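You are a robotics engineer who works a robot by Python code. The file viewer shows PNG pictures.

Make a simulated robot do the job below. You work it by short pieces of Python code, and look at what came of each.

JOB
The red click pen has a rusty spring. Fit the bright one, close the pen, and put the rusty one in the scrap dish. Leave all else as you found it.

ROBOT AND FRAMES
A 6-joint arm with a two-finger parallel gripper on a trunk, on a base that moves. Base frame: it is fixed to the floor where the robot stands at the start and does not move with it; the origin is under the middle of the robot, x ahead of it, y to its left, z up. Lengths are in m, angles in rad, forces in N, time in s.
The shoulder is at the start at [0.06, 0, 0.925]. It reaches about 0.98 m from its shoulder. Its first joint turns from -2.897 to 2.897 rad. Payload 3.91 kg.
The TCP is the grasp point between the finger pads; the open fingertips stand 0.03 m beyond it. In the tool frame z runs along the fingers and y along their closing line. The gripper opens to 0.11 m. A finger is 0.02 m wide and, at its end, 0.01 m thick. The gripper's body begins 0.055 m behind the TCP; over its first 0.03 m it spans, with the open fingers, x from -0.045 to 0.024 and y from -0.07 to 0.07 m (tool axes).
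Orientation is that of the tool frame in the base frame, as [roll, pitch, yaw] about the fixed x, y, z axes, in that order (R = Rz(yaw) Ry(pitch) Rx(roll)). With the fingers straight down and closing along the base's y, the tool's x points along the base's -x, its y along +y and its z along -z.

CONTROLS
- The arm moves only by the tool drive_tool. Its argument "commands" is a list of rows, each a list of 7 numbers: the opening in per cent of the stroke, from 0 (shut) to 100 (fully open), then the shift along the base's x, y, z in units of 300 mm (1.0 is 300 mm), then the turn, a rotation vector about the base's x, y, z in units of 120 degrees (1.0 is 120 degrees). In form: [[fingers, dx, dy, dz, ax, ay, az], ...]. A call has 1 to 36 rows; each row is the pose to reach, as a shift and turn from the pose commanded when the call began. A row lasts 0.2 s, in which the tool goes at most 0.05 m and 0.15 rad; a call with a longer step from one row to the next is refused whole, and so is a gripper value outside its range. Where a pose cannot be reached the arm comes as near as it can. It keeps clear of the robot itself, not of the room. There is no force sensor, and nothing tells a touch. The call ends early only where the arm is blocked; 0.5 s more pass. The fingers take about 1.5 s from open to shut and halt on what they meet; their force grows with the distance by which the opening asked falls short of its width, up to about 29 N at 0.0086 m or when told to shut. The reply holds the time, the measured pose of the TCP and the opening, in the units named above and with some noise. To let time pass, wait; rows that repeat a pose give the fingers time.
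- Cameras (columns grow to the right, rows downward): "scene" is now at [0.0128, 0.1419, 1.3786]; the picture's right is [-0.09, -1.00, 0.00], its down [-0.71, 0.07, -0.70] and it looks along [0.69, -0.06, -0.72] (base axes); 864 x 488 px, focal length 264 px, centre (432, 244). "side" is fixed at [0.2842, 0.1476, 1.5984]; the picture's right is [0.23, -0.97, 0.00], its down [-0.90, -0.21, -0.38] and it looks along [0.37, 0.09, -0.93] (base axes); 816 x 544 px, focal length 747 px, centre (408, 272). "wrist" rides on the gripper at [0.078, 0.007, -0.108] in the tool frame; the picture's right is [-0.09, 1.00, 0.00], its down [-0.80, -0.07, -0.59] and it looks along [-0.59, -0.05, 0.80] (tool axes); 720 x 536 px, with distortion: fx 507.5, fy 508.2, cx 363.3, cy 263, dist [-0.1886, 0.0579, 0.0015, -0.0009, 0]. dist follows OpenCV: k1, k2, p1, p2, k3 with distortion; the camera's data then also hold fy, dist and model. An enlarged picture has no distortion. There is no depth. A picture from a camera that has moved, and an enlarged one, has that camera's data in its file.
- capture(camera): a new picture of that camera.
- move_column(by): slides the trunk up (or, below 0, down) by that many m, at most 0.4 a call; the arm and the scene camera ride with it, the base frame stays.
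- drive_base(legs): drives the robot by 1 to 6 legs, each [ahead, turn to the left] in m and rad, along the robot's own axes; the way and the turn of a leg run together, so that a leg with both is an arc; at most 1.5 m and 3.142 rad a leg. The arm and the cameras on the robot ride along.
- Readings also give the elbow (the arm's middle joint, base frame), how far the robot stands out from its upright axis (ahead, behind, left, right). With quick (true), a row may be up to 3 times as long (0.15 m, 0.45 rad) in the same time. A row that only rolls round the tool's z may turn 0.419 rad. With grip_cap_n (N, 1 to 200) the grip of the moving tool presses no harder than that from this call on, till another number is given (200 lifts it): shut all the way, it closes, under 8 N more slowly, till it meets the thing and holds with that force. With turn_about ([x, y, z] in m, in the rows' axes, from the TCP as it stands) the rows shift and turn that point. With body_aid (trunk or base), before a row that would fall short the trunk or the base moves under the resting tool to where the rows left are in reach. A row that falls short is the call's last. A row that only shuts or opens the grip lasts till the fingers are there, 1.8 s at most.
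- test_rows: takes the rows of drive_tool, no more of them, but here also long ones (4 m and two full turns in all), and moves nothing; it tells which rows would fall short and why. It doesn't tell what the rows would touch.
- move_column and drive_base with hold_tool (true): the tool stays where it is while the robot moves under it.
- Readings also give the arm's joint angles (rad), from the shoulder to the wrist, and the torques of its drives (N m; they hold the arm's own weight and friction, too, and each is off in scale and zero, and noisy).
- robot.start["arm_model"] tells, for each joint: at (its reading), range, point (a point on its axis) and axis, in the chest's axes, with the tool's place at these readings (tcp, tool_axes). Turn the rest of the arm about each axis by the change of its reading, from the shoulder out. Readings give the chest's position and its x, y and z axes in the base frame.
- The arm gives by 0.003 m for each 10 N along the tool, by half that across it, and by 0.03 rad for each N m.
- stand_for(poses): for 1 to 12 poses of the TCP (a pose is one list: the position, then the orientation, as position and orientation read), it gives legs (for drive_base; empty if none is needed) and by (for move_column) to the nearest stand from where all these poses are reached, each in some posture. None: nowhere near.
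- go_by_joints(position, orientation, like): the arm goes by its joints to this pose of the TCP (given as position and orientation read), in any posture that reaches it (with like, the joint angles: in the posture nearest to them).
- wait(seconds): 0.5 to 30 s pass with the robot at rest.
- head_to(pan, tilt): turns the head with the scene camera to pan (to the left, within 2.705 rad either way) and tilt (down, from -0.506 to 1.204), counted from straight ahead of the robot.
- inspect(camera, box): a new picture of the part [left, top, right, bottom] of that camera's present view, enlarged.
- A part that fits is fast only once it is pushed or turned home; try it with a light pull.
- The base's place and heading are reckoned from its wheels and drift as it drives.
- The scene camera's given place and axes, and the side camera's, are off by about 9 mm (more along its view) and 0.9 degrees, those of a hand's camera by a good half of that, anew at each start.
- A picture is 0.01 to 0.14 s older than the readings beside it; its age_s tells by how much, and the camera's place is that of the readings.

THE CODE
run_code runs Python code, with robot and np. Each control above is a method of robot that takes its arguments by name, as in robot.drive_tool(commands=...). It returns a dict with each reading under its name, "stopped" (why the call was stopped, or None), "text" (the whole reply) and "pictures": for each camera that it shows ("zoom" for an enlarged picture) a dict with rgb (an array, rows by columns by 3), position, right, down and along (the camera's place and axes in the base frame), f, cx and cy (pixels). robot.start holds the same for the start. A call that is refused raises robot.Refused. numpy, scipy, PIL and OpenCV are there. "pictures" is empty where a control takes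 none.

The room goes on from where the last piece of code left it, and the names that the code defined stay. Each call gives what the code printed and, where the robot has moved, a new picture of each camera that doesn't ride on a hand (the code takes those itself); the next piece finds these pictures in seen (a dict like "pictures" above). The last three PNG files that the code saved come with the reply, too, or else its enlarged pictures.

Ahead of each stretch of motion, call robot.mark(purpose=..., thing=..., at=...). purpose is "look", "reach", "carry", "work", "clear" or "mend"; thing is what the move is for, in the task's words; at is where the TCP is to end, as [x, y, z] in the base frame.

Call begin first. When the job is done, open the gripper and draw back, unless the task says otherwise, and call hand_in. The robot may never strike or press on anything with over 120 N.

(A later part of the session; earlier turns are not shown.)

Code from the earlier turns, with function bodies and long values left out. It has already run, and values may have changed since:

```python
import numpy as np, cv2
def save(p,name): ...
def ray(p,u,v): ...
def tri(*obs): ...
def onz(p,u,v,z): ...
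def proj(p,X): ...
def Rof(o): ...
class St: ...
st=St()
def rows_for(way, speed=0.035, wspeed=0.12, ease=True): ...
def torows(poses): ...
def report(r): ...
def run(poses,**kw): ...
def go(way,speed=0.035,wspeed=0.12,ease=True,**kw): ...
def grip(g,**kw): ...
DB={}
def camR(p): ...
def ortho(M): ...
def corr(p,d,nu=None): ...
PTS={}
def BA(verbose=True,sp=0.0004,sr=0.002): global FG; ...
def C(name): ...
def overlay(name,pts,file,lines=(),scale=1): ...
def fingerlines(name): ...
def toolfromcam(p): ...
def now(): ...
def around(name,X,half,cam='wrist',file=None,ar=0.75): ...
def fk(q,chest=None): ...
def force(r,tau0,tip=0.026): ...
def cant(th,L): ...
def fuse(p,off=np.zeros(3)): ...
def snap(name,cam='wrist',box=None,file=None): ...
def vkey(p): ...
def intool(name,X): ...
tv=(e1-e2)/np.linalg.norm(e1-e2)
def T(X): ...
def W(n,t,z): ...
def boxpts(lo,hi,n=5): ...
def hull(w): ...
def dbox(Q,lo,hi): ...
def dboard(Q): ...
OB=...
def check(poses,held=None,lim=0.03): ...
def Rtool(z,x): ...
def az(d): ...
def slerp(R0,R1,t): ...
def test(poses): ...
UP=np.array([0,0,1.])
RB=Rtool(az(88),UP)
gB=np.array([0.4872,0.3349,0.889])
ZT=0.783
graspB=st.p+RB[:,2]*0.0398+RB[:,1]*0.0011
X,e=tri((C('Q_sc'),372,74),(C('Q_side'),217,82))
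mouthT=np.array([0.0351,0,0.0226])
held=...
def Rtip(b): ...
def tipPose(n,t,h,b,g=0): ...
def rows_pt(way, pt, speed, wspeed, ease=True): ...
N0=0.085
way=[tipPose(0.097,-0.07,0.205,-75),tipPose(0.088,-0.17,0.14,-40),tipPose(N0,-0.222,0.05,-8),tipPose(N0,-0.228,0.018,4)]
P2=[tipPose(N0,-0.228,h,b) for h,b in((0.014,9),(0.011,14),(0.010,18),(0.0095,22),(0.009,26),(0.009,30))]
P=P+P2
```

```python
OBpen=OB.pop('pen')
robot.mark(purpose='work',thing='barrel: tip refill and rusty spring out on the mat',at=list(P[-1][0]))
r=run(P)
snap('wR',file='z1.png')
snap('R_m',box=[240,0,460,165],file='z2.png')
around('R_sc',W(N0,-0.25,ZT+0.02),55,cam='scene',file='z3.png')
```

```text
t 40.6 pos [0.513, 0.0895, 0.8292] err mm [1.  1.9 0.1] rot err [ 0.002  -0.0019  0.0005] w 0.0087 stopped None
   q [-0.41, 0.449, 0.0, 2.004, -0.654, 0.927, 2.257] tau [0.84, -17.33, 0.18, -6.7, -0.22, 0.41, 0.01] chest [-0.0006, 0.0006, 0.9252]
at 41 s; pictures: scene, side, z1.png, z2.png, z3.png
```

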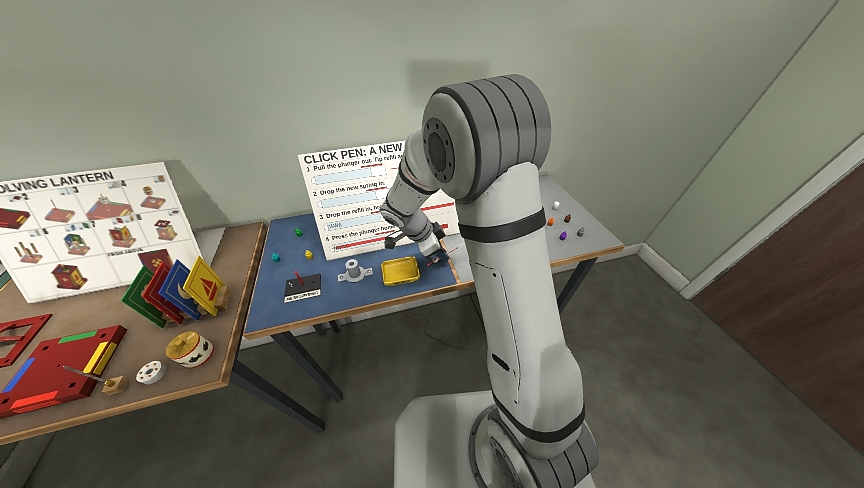

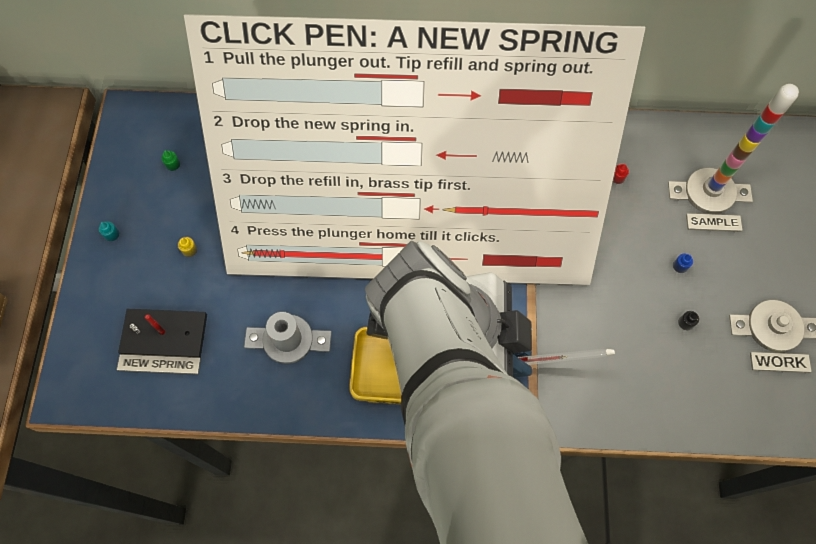

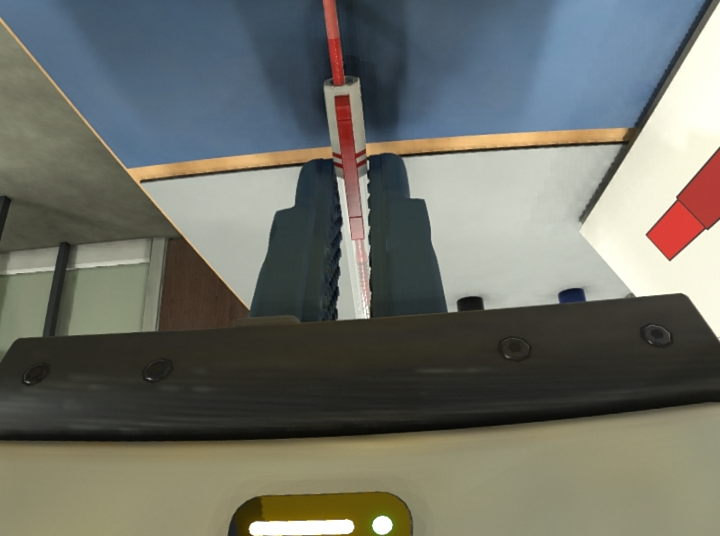

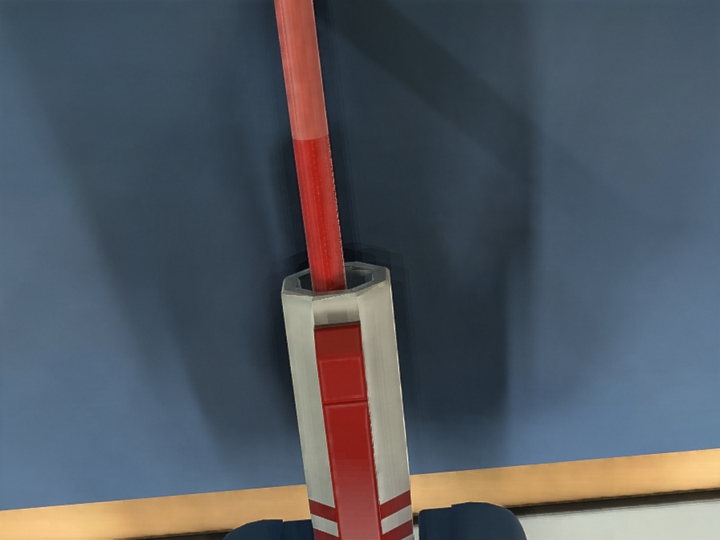

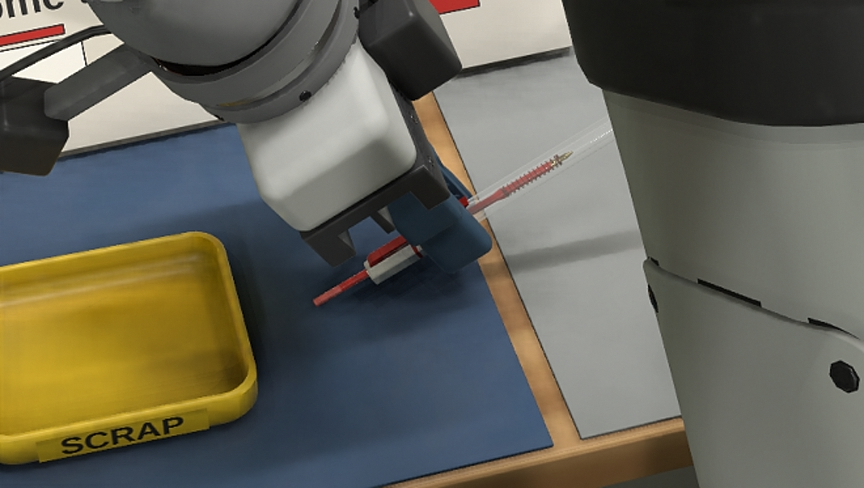

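```python
snap('R_sc2','scene',[412,240,468,276],file='z1.png')
snap('R_side','side',[505,325,635,400],file='z2.png')
pp=DB['R_sc']; mW=pp['tp']+pp['tR']@mouthT; m=pp['tR'][:,0]
def online(p,u,v,A,d):
    o,e=ray(p,u,v); M=np.array([d,-e]).T; s=np.linalg.lstsq(M,o-A,rcond=None)[0]; return s[0],np.linalg.norm(A+s[0]*d-o-s[1]*e)
for nm,uv in dict(end=(317,302),mouth=(372,272),collar=(503,192),tip=(572,153),sprend=(558,161)).items(): print(nm,online(C('R_sc'),*uv,mW,m))
print(T(mW))
overlay('R_sc',[mW,mW+m*0.027,W(N0,-0.228,ZT),W(N0,-0.205,ZT)],'z3.png',fingerlines('R_sc'))
print('mat corner',tri((C('R_sc'),553,446),(C('M_area'),306,503)),tri((C('R_sc'),580,439),(C('M_area'),333,504),(C('wR'),141,183)))
```

```text
end (np.float64(0.02418819205464357), np.float64(0.0020418545741083247))
mouth (np.float64(0.00018264262887524718), np.float64(0.000987452228786537))
collar (np.float64(-0.0574330933739955), np.float64(0.0011968265954090914))
tip (np.float64(-0.08648986504820146), np.float64(0.0003330170367314439))
sprend (np.float64(-0.08061443473846229), np.float64(0.000480217690410158))
[ 0.0852 -0.2275  0.7921]
mat corner (array([0.4335, 0.0503, 0.7811]), [0.0, 0.0]) (array([0.4357, 0.0403, 0.7814]), [0.0003, 0.0004, 0.0006])
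at 41 s; pictures: z1.png, z2.png, z3.png
```

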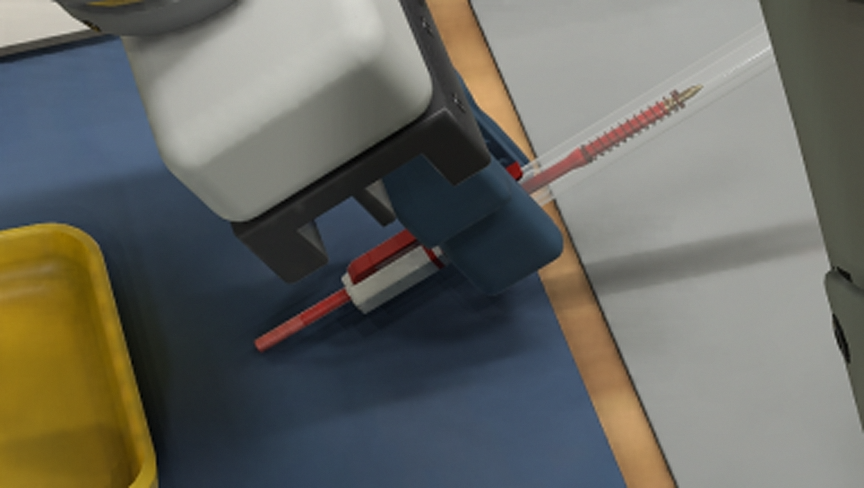

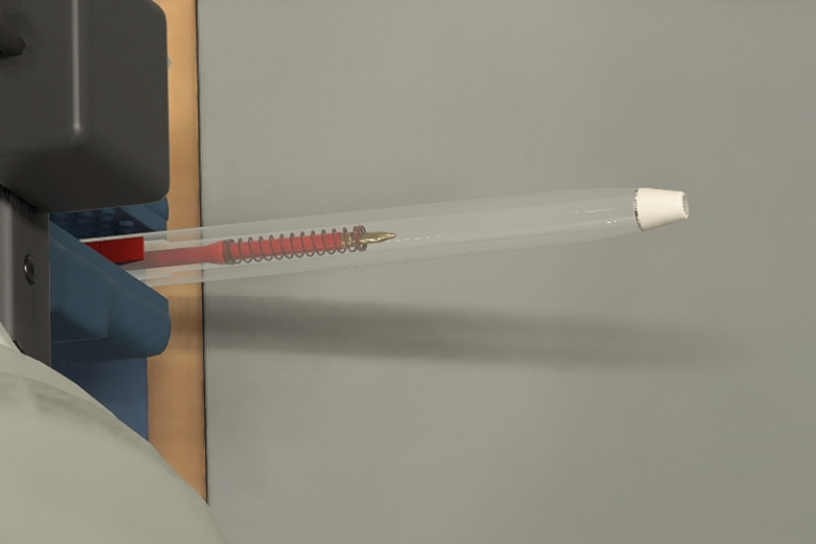

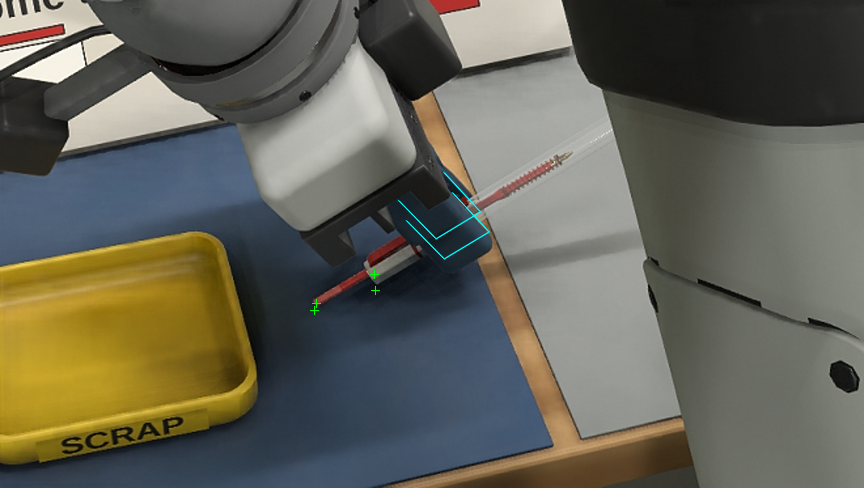

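```python
ZT=0.781
_hull=hull
def hull(w):
    P=_hull(w); P['box2']=boxpts((-.095,-.028,-.15),(-.05,.028,-.09),4); return P
def drawPose(s,b): return tipPose(N0,-0.206-s*np.cos(np.radians(b)),0.0014+s*np.sin(np.radians(b)),b)
P=[drawPose(s,b) for s,b in((0.0245,25),(0.026,20),(0.030,15.5),(0.037,12),(0.047,9.5),(0.058,8),(0.068,7.2))]
print([np.round(T(p+R@mouthT),4) for p,R,g in P]); check(P,held)
robot.mark(purpose='work',thing='barrel: draw it off the refill',at=list(P[-1][0]))
r=run(P)
snap('wS',file='z1.png')
snap('S_sc','scene',[410,235,500,286],file='z2.png')
snap('S_side','side',[480,310,680,420],file='z3.png')
```

```text
[array([ 0.085 , -0.2282,  0.7928]), array([ 0.085 , -0.2304,  0.7913]), array([ 0.085 , -0.2349,  0.7904]), array([ 0.085 , -0.2422,  0.7901]), array([ 0.085 , -0.2524,  0.7902]), array([ 0.085 , -0.2634,  0.7905]), array([ 0.085 , -0.2735,  0.7909])]
close: {('finger', 'table'): (0.0056, 5), ('held', 'table'): (0.0046, 3)}
t 42.5 pos [0.5235, 0.0309, 0.8172] err mm [ 0.6  0.7 -0.5] rot err [ 0.0021 -0.0022  0.0026] w 0.0087 stopped None
   q [-0.122, 0.405, 0.0, 2.028, -0.19, 0.709, 1.649] tau [0.14, -16.27, 0.08, -6.7, -0.06, -0.01, 0.06] chest [-0.0006, 0.0007, 0.9251]
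at 43 s; pictures: scene, side, z1.png, z2.png, z3.png
```

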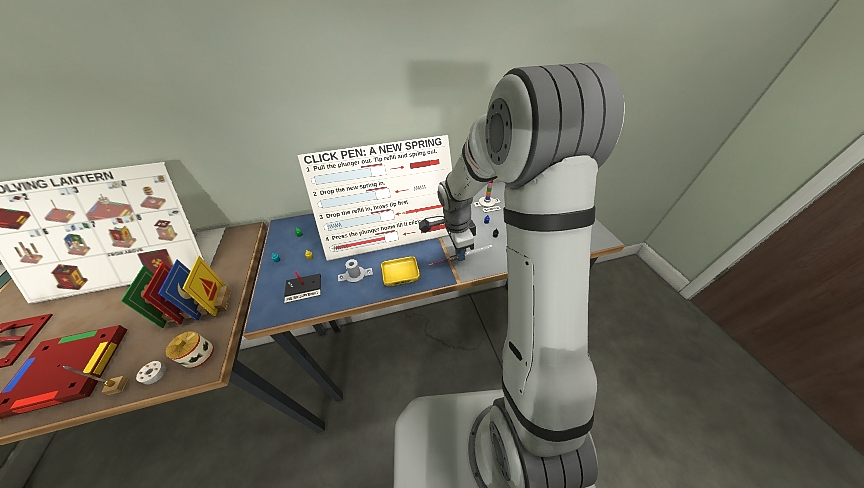

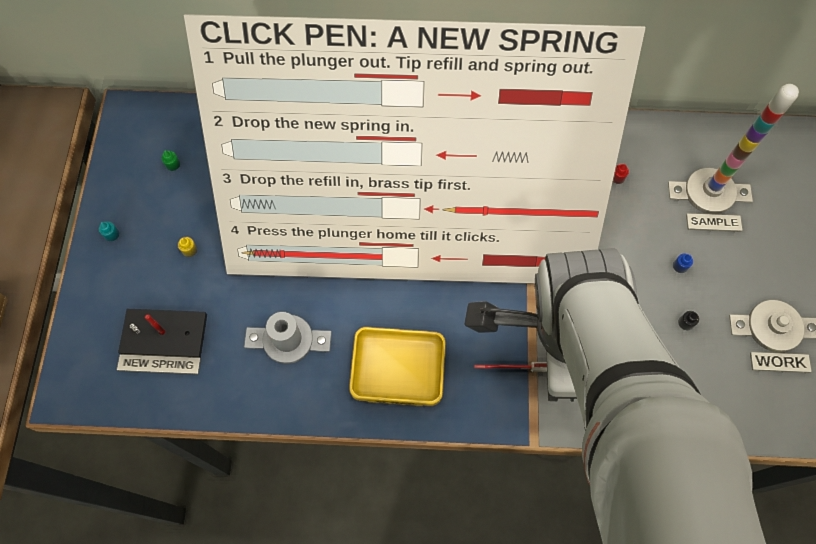

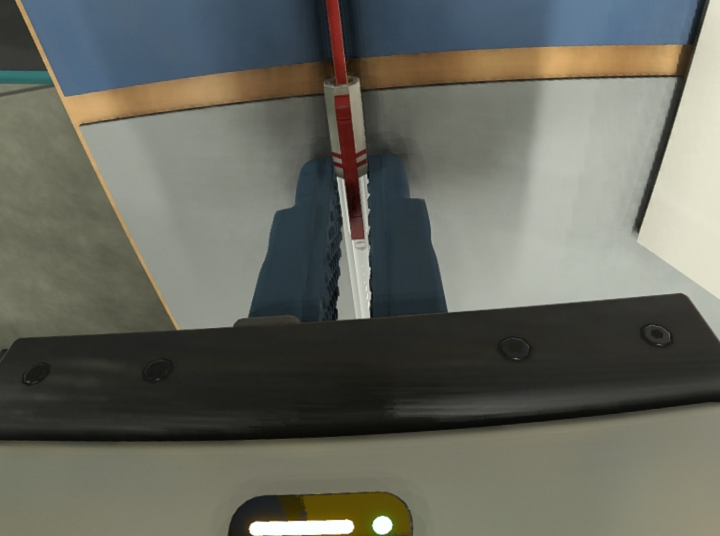

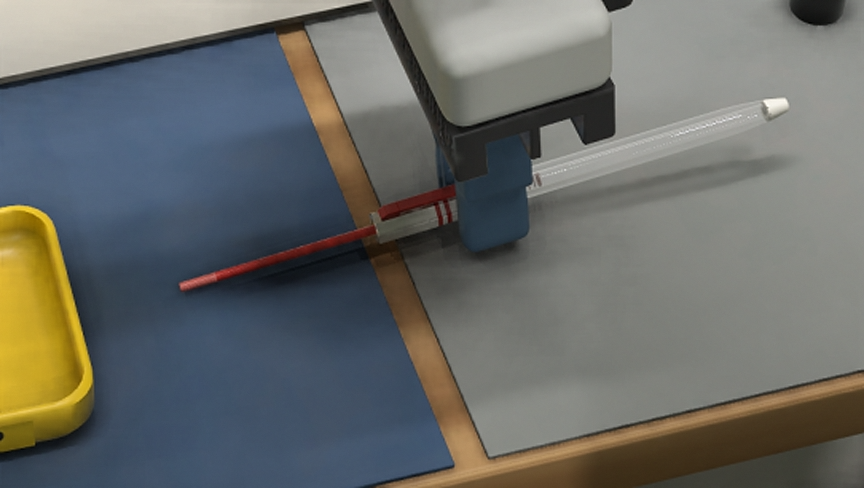

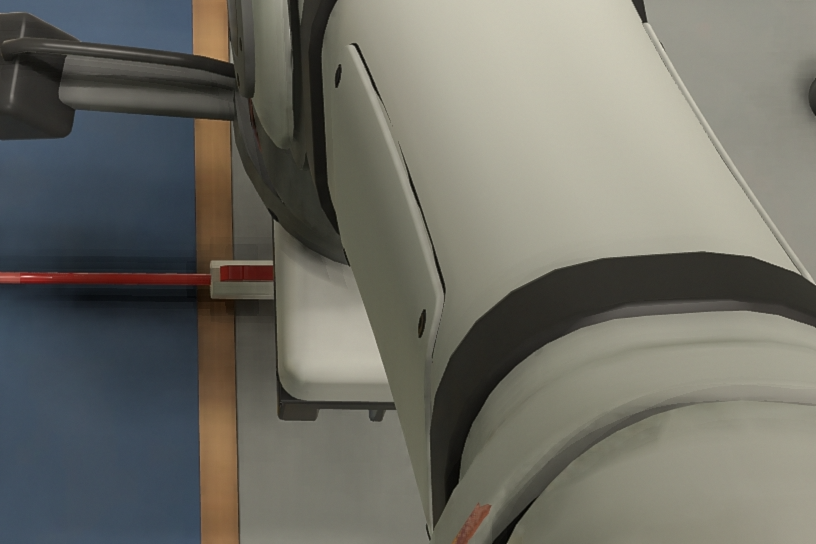

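```python
P=[drawPose(s,b) for s,b in((0.075,6.5),(0.085,5.6),(0.095,4.9),(0.104,4.4),(0.112,4.0),(0.119,3.8),(0.123,3.7))]
check(P,held)
robot.mark(purpose='work',thing='barrel: draw it off the refill',at=list(P[-1][0]))
r=run(P)
snap('wT',file='z1.png')
snap('T_sc','scene',[420,235,510,286],file='z2.png')
snap('T_side','side',[460,320,620,410],file='z3.png')
```

```text
close: {('finger', 'table'): (0.0036, 6), ('held', 'table'): (0.0046, 4), ('held', 'work'): (0.0295, 6)}
t 44.3 pos [0.5338, -0.0261, 0.8151] err mm [ 0.4 -0.5 -0.1] rot err [0.0001 0.0026 0.0021] w 0.0087 stopped None
   q [0.026, 0.424, 0.0, 1.998, -0.098, 0.71, 1.429] tau [1.04, -16.46, 0.28, -6.65, -0.1, 0.1, 0.04] chest [-0.0006, 0.0007, 0.9251]
at 44 s; pictures: scene, side, z1.png, z2.png, z3.png
```

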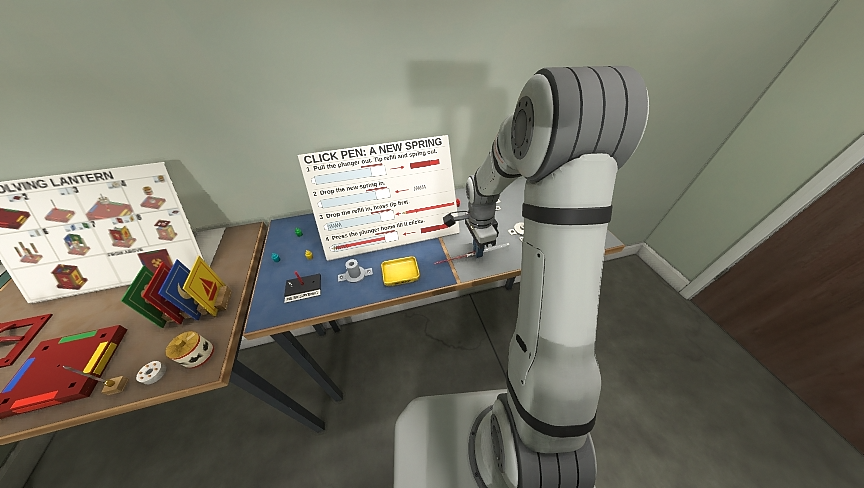

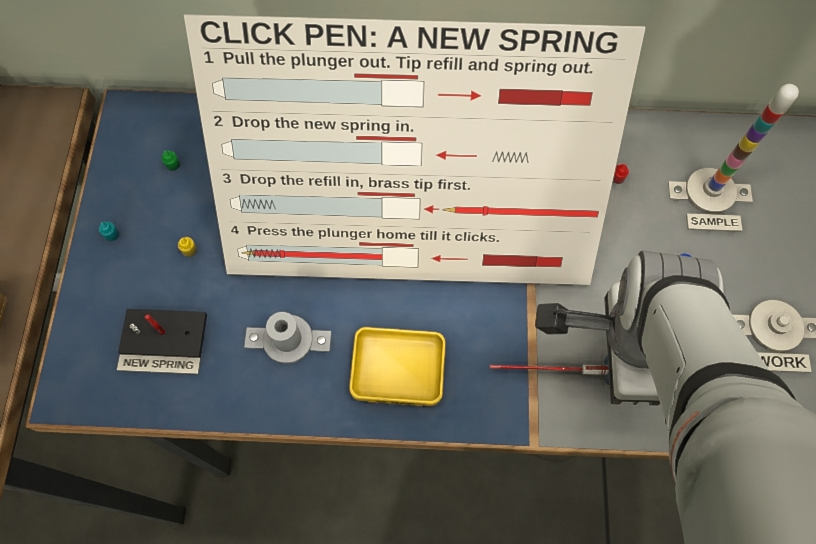

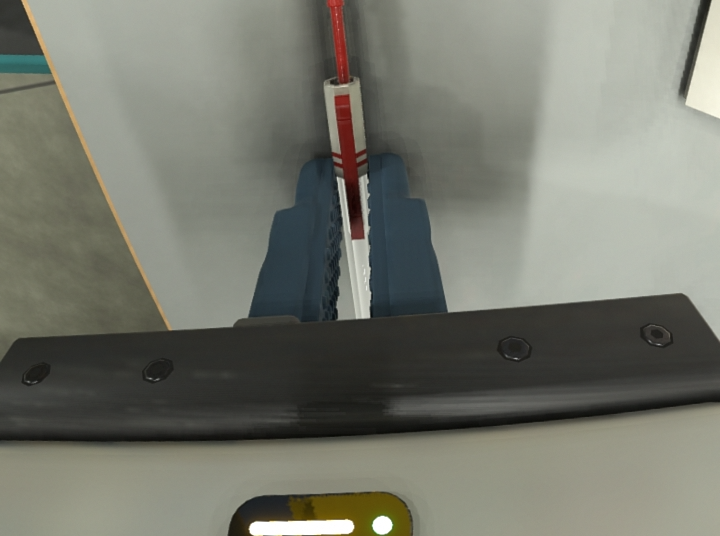

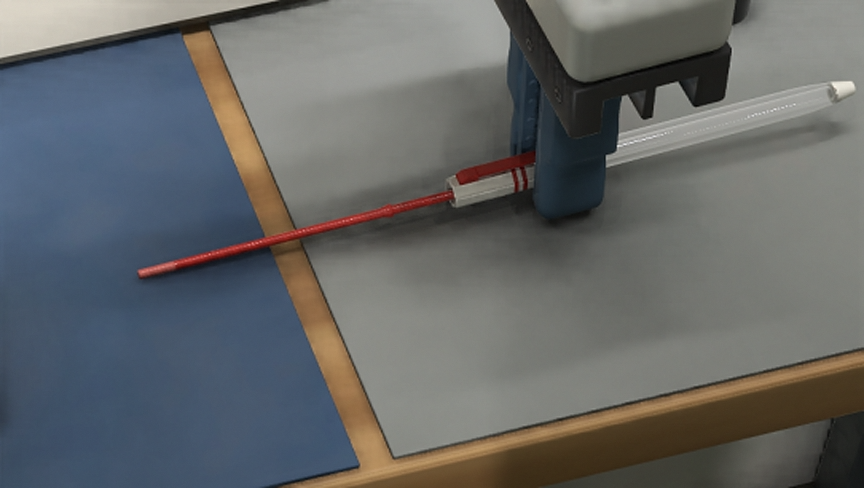

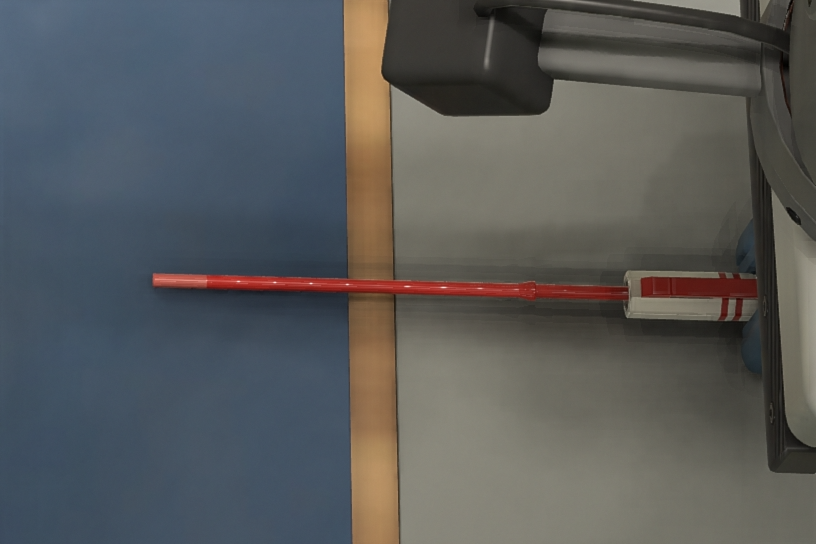

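```python
snap('T_m',box=[270,60,430,260],file='z1.png')
p1,R1,_=drawPose(0.123,3.7)
P=[(p1-tv*d,R1,0) for d in(0.005,0.011,0.016)]
check(P,held)
robot.mark(purpose='work',thing='barrel: draw it off the refill',at=list(P[-1][0]))
r=run(P)
snap('U_m',box=[220,0,480,260],file='z2.png')
snap('U_side','side',[470,320,630,410],file='z3.png')
```

```text
close: {('finger', 'table'): (0.0036, 2), ('held', 'table'): (0.0047, 0), ('held', 'work'): (0.0135, 2)}
t 45.4 pos [0.5359, -0.0409, 0.817] err mm [-0.5  0.5  1.8] rot err [0.0001 0.0026 0.0021] w 0.0087 stopped None
   q [0.058, 0.431, 0.0, 1.986, -0.098, 0.714, 1.398] tau [1.18, -16.94, 0.17, -6.68, -0.05, 0.01, 0.03] chest [-0.0005, 0.0008, 0.9251]
at 45 s; pictures: scene, side, z1.png, z2.png, z3.png
```

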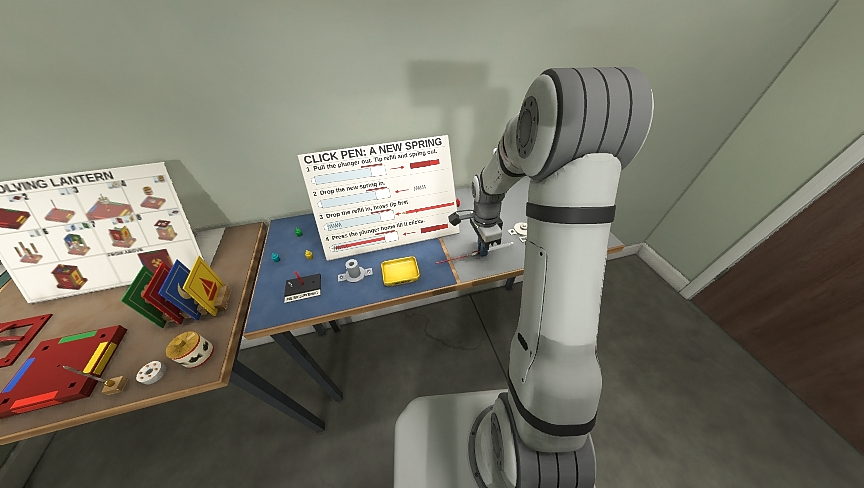

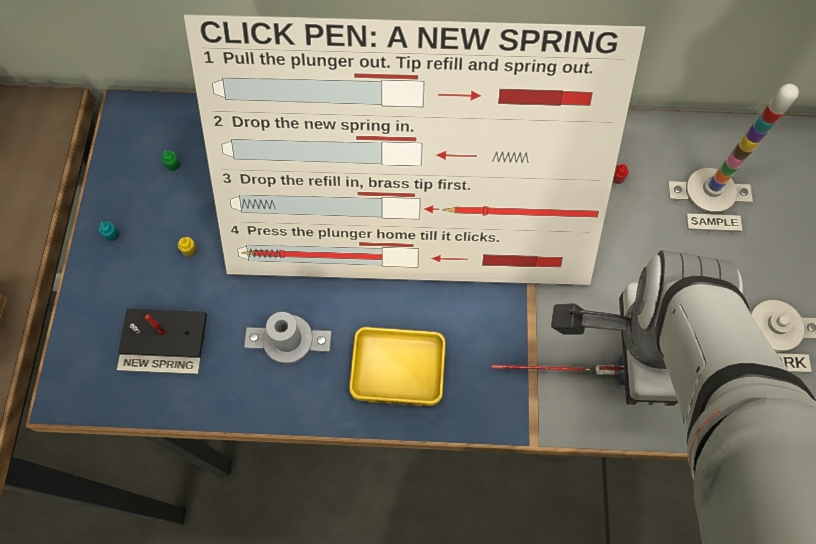

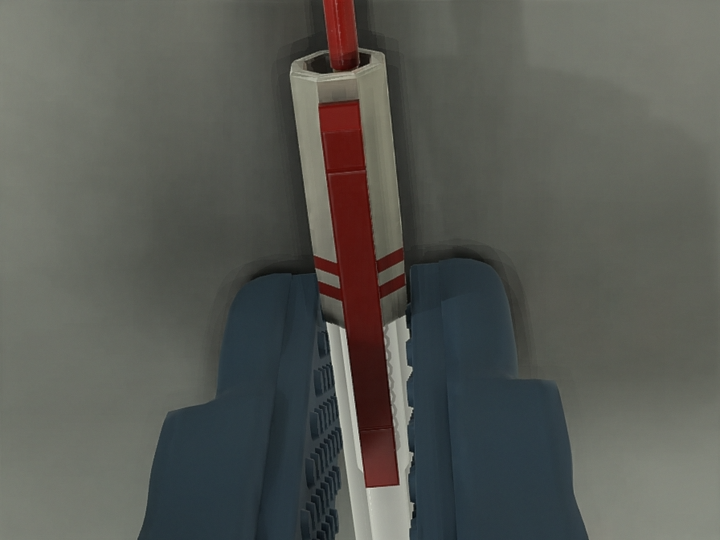

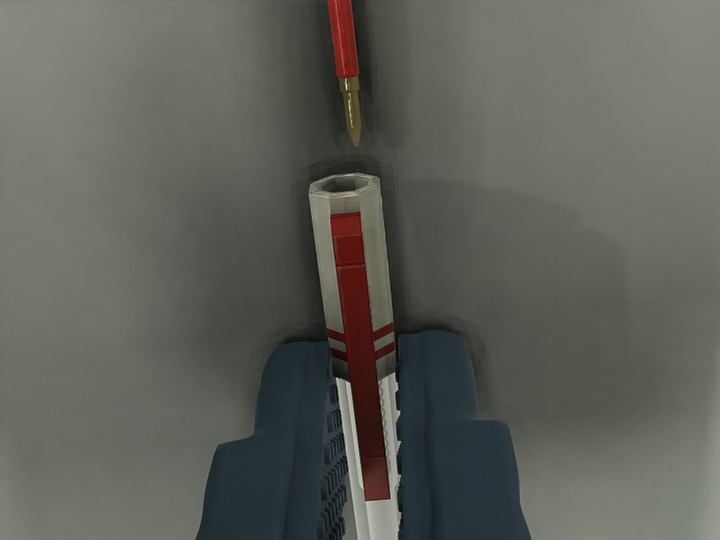

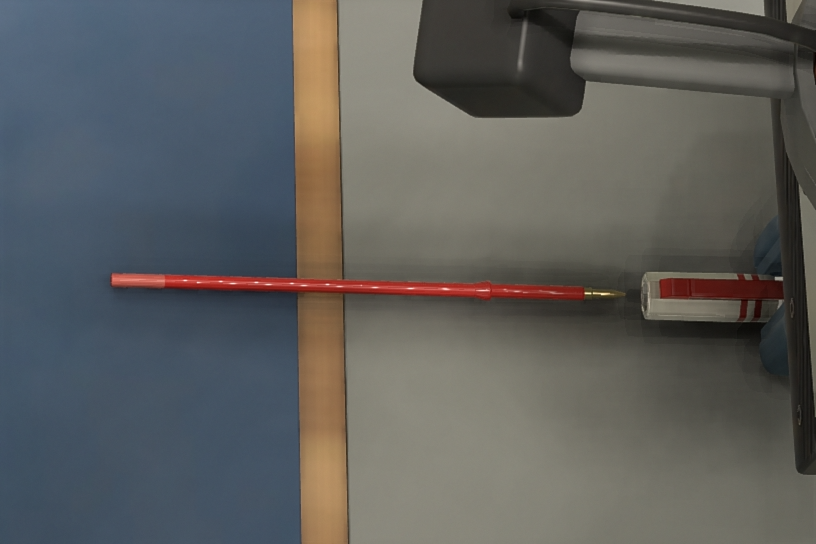

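```python
N1=0.121
P=[tipPose(*a) for a in ((0.089,-0.342,0.014,3.7),(0.103,-0.322,0.021,4),(0.116,-0.288,0.021,5),(N1,-0.255,0.016,7),(N1,-0.236,0.012,12),(N1,-0.232,0.009,18),(N1,-0.232,0.008,24),(N1,-0.232,0.0075,29),(N1,-0.232,0.0075,31))]
check(P,held)
robot.mark(purpose='work',thing='barrel: tip the rusty spring out on the mat',at=list(P[-1][0]))
r=run(P)
snap('V_m',box=[220,0,480,260],file='z1.png')
snap('V_sc','scene',[412,236,472,274],file='z2.png')
```

```text
close: {('finger', 'table'): (0.0082, 0), ('held', 'table'): (0.0035, 7), ('held', 'work'): (0.0159, 0), ('held', 'bead'): (0.0178, 2)}
t 47.7 pos [0.5497, 0.0936, 0.8261] err mm [1.7 2.6 0.2] rot err [-0.0036 -0.0021 -0.0019] w 0.0087 stopped None
   q [-0.398, 0.525, 0.0, 1.887, -0.661, 0.969, 2.232] tau [0.93, -18.79, 0.16, -6.54, -0.36, 0.33, 0.11] chest [-0.0006, 0.0006, 0.9251]
at 48 s; pictures: scene, side, z1.png, z2.png
```

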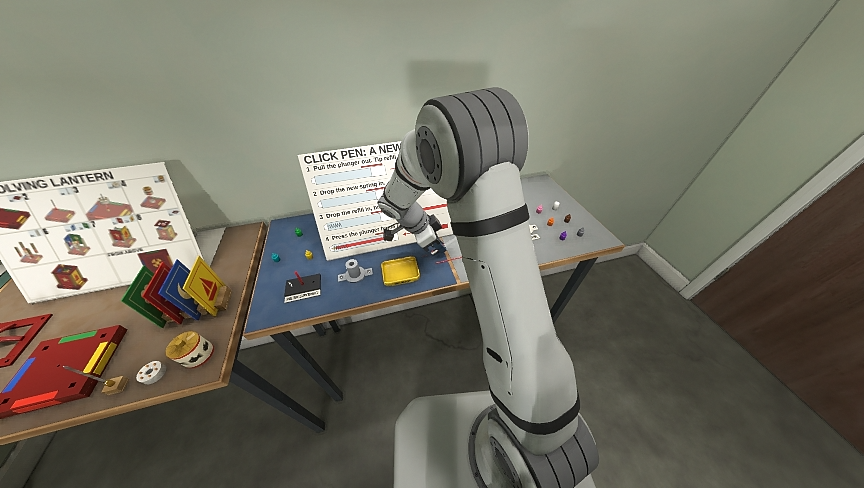

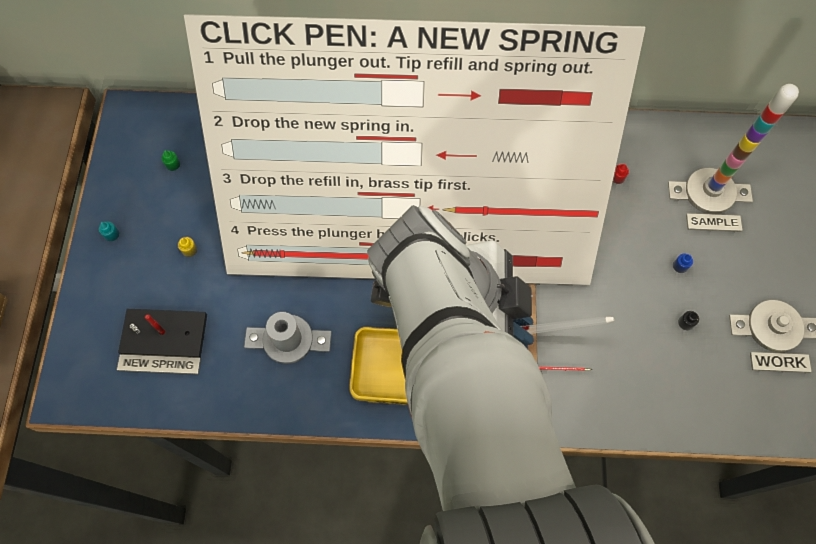

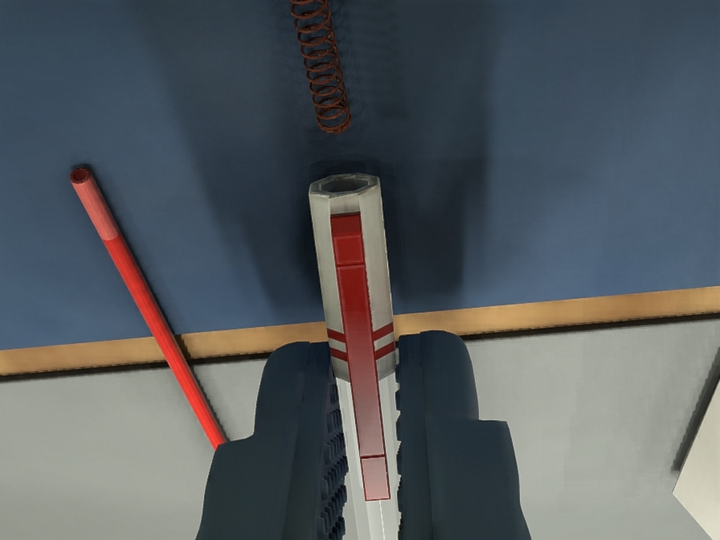

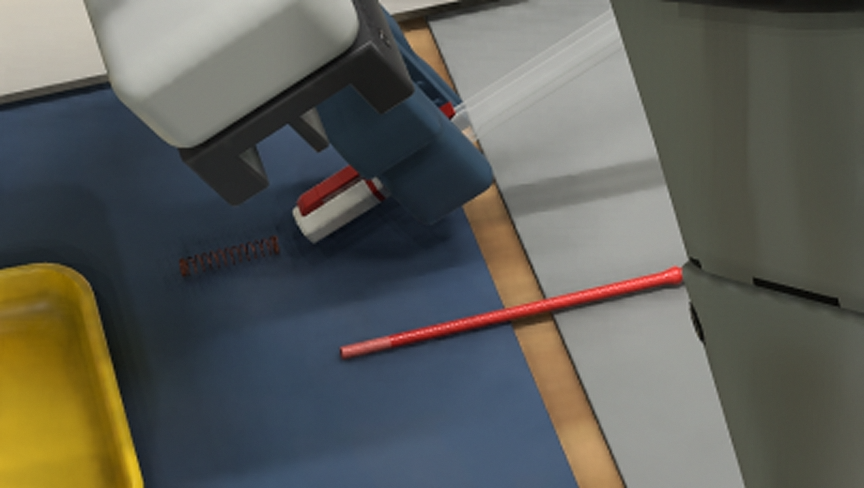

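```python
way=[tipPose(0.112,-0.236,0.045,18),tipPose(0.098,-0.19,0.135,-25),tipPose(0.10,-0.085,0.205,-70),(graspB+[0,0,0.07],RB,0),(graspB+[0,0,0.052],RB,0)]
P=rows_pt(way,mouthT,0.038,0.13); print(len(P)); check(P,held); test(P)
robot.mark(purpose='carry',thing='empty barrel, back into its holder',at=list(graspB))
r=run(P)
around('W_sc',PTS['HT']+[0,0,0.012],26,cam='scene',file='z1.png')
snap('W_side','side',[240,290,330,350],file='z2.png')
snap('W_mat','side',[440,300,610,390],file='z3.png')
```

```text
20
close: {('finger', 'table'): (0.0224, 0), ('held', 'table'): (0.0133, 0), ('held', 'holder'): (0.007, 19)}
every row is in reach
t 52.1 pos [0.4872, 0.3126, 0.9405] err mm [-0.3 -0.1 -0.5] rot err [-0.0016 -0.0007 -0.0025] w 0.0087 stopped None
   q [-0.251, 0.518, 0.0, 2.15, 1.826, 1.438, 0.456] tau [1.23, -17.98, 0.11, -5.5, 0.5, 1.03, 0.1] chest [-0.0007, 0.0007, 0.9252]
at 52 s; pictures: scene, side, z1.png, z2.png, z3.png
```

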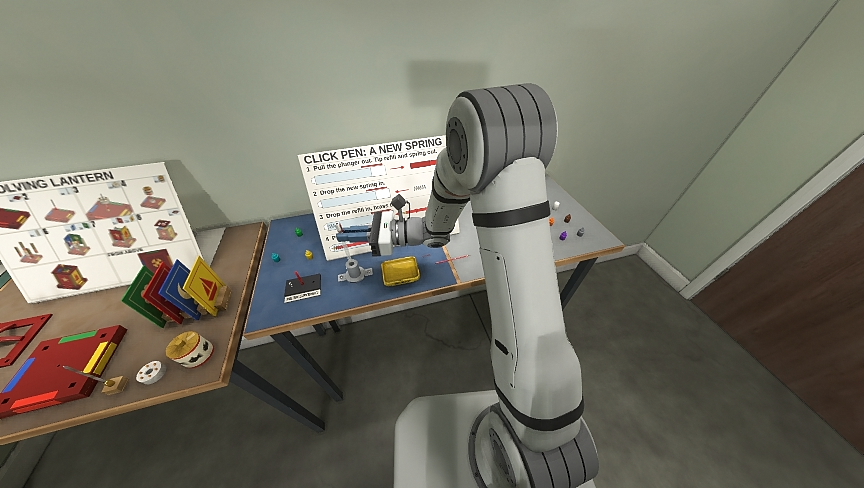

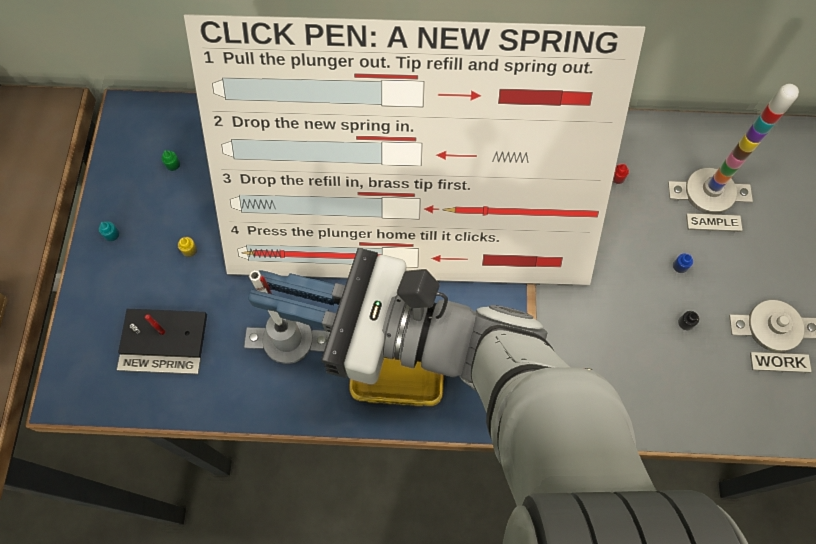

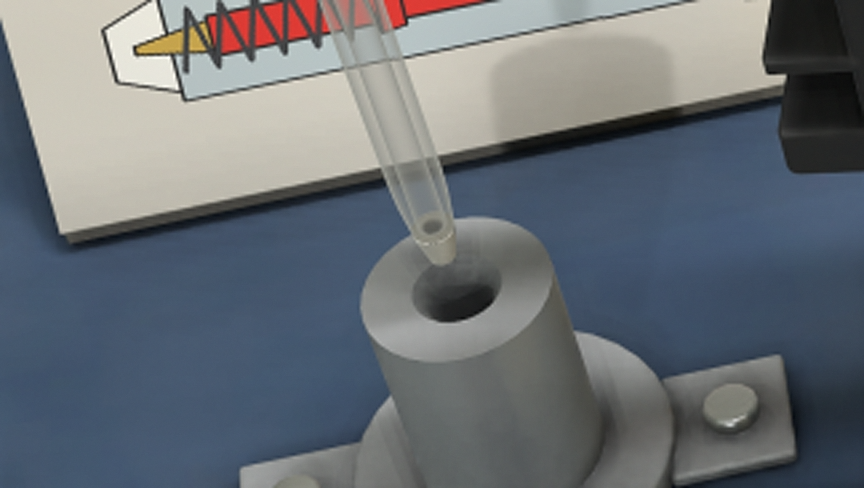

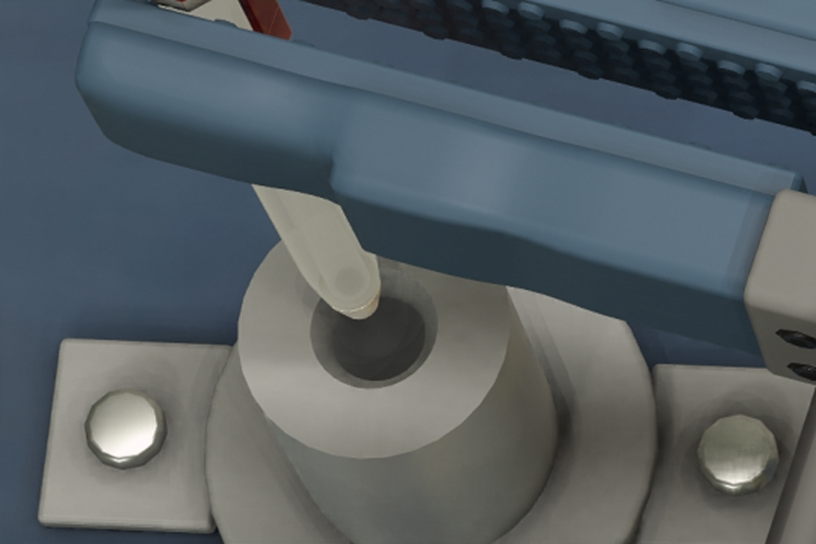

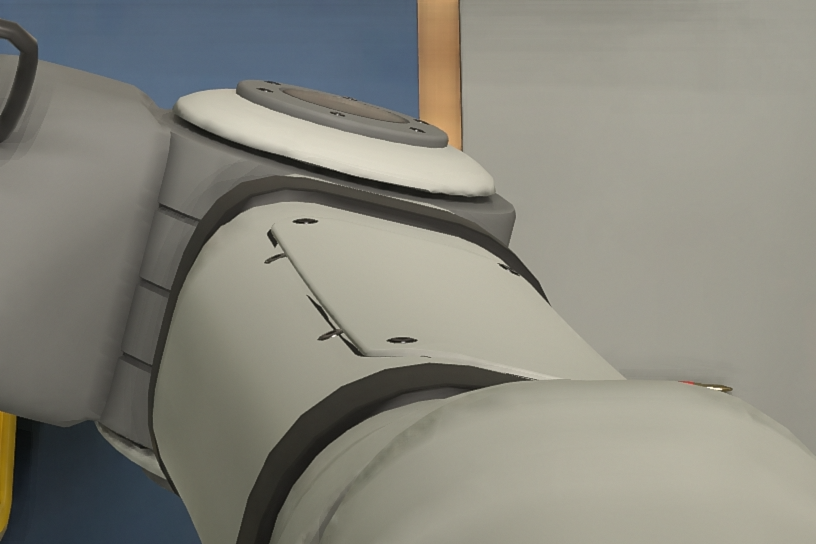

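```python
Xn,e=tri((C('W_sc'),442,259),(C('W_side'),361,305)); Xh,e2=tri((C('W_sc'),457,290),(C('W_side'),374,324)); print(Xn,e,Xh,e2,Xh-Xn)
d=Xh-Xn; d[2]=0; d=np.clip(d,-0.0015,0.0015)
tauW=np.array(r['joint torques'])
putB=graspB+d*0.6+[0,0,0.0003]
r=go([(putB+[0,0,0.04],RB,0),(putB,RB,0)],speed=0.014); print(force(r,tauW))
snap('X_side0','side',[240,275,360,360])
if abs(r['position'][2]-putB[2])<0.003:
    robot.mark(purpose='clear',thing='barrel, standing in its holder',at=list(putB))
    r=grip(22)
snap('wX',file='z1.png')
snap('X_side','side',[240,275,360,360],file='z2.png')
around('X_sc',gB-[0,0.02,0.02],60,cam='scene',file='z3.png')
```

```text
[0.4874 0.3348 0.8399] [0.0001, 0.0001] [0.4879 0.3346 0.8312] [0.0001, 0.0001] [ 0.0005 -0.0002 -0.0088]
t 53.5 pos [0.488, 0.3139, 0.889] err mm [ 0.1  1.4 -0.3] rot err [-0.0054 -0.002   0.0005] w 0.0087 stopped None
   q [-0.253, 0.637, 0.0, 2.143, 1.84, 1.466, 0.346] tau [1.08, -18.85, -0.08, -4.45, 0.43, 1.13, 0.03] chest [-0.0005, 0.0008, 0.9252]
[-0.7058 -1.1193  0.2639]
t 54.3 pos [0.4882, 0.3139, 0.8888] err mm [ 0.3  1.4 -0.5] rot err [-0.0045 -0.0016 -0.0005] w 0.0239 stopped None
   q [-0.253, 0.639, 0.0, 2.142, 1.84, 1.466, 0.346] tau [0.63, -18.62, 0.13, -4.5, 0.4, 1.1, 0.04] chest [-0.0005, 0.0008, 0.9251]
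at 55 s; pictures: scene, side, z1.png, z2.png, z3.png
```

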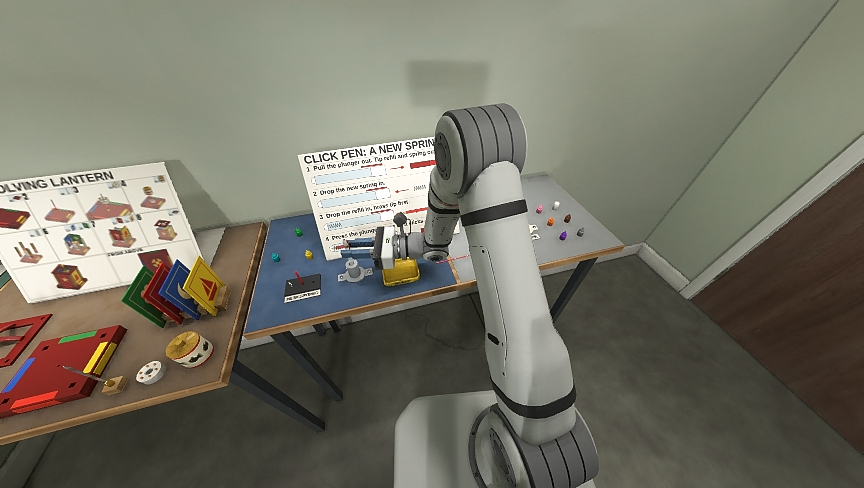

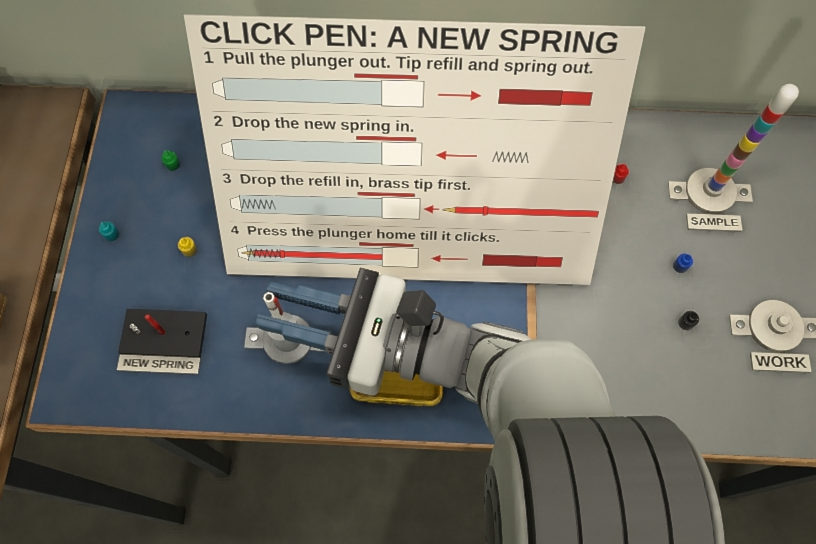

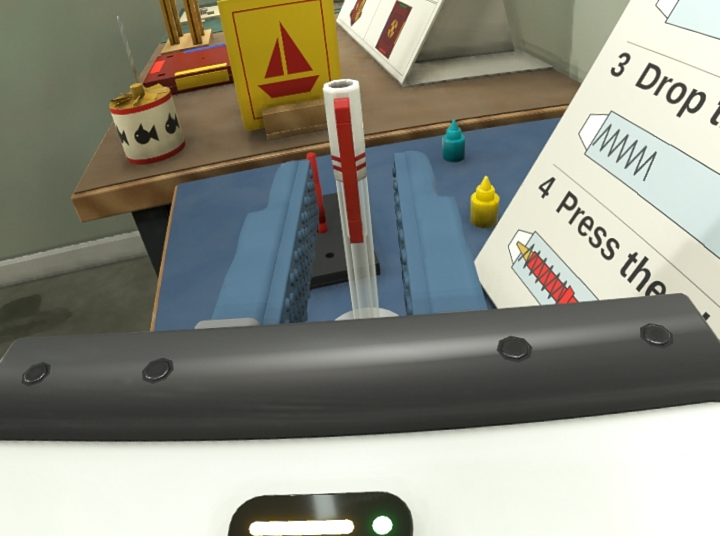

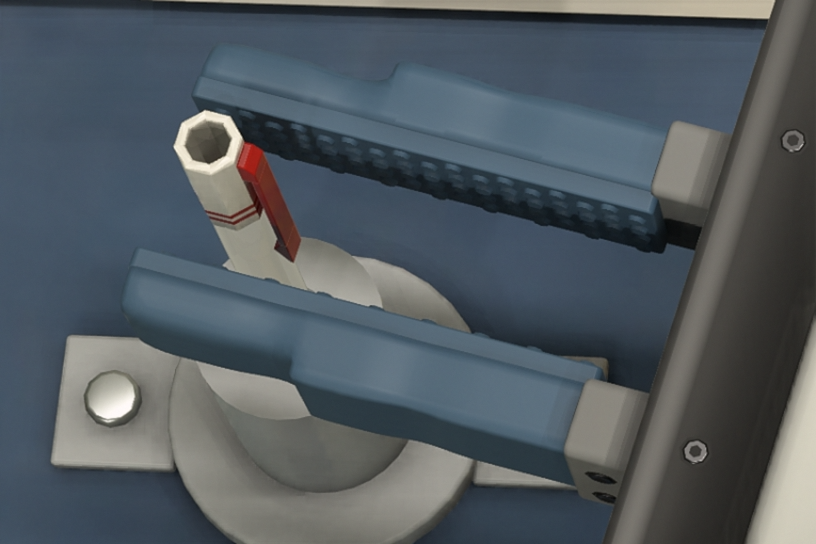

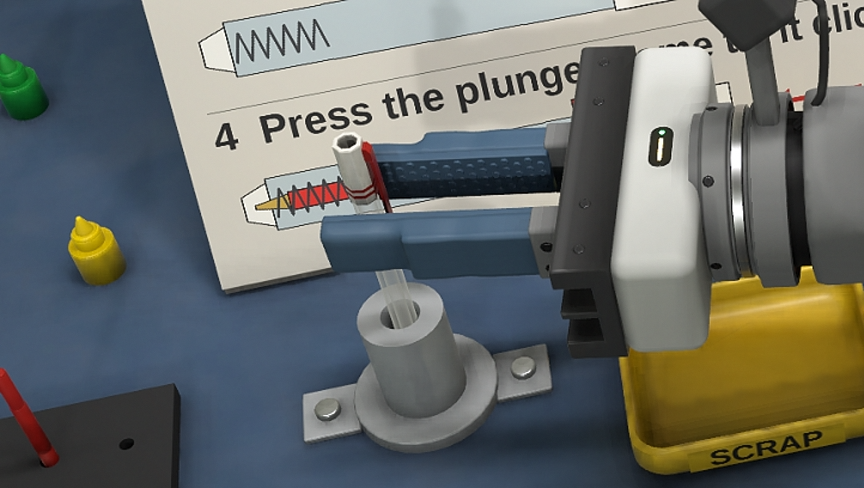

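```python
OB['pen']=lambda Q:dbox(Q,(0.100,-0.014,0.83),(0.112,0.004,0.925))
RT=Rtip(0)
sT=PTS['ST'].copy()
preS=sT+[0,0,0.030+0.012]
way=[(st.p+[0,0,0.055],RB,22),(W(0.10,0.0,0.995),slerp(RB,RT,0.3),20),(W(0.10,0.085,1.0),slerp(RB,RT,0.75),17),(W(0.105,0.155,0.94),RT,15),(preS+[0,0,0.035],RT,14),(preS,RT,14)]
P=rows_for(way,0.038,0.13); print(len(P)); check(P); test(P)
robot.mark(purpose='reach',thing='bright new spring',at=list(sT+[0,0,0.022]))
r=run(P)
snap('wY',file='z1.png')
around('Y_s',sT-[0,0,0.004],70,file='z2.png')
around('Y_sc',sT+[0,0,0.005],32,cam='scene',file='z3.png')
```

```text
18
close: {('finger', 'pen'): (0.0037, 0), ('box2', 'dish'): (0.0095, 0), ('finger', 'plunger'): (0.0105, 17)}
every row is in reach
t 58.7 pos [0.4569, 0.5, 0.8505] err mm [ 0.7  1.3 -0.9] rot err [-0.0016  0.0033 -0.0008] w 0.0163 stopped None
   q [-0.901, 0.73, 0.0, 1.333, 0.002, 1.08, 2.283] tau [0.79, -24.15, 0.01, -8.02, 0.09, -0.08, 0.01] chest [-0.0006, 0.0008, 0.9252]
at 59 s; pictures: scene, side, z1.png, z2.png, z3.png
```

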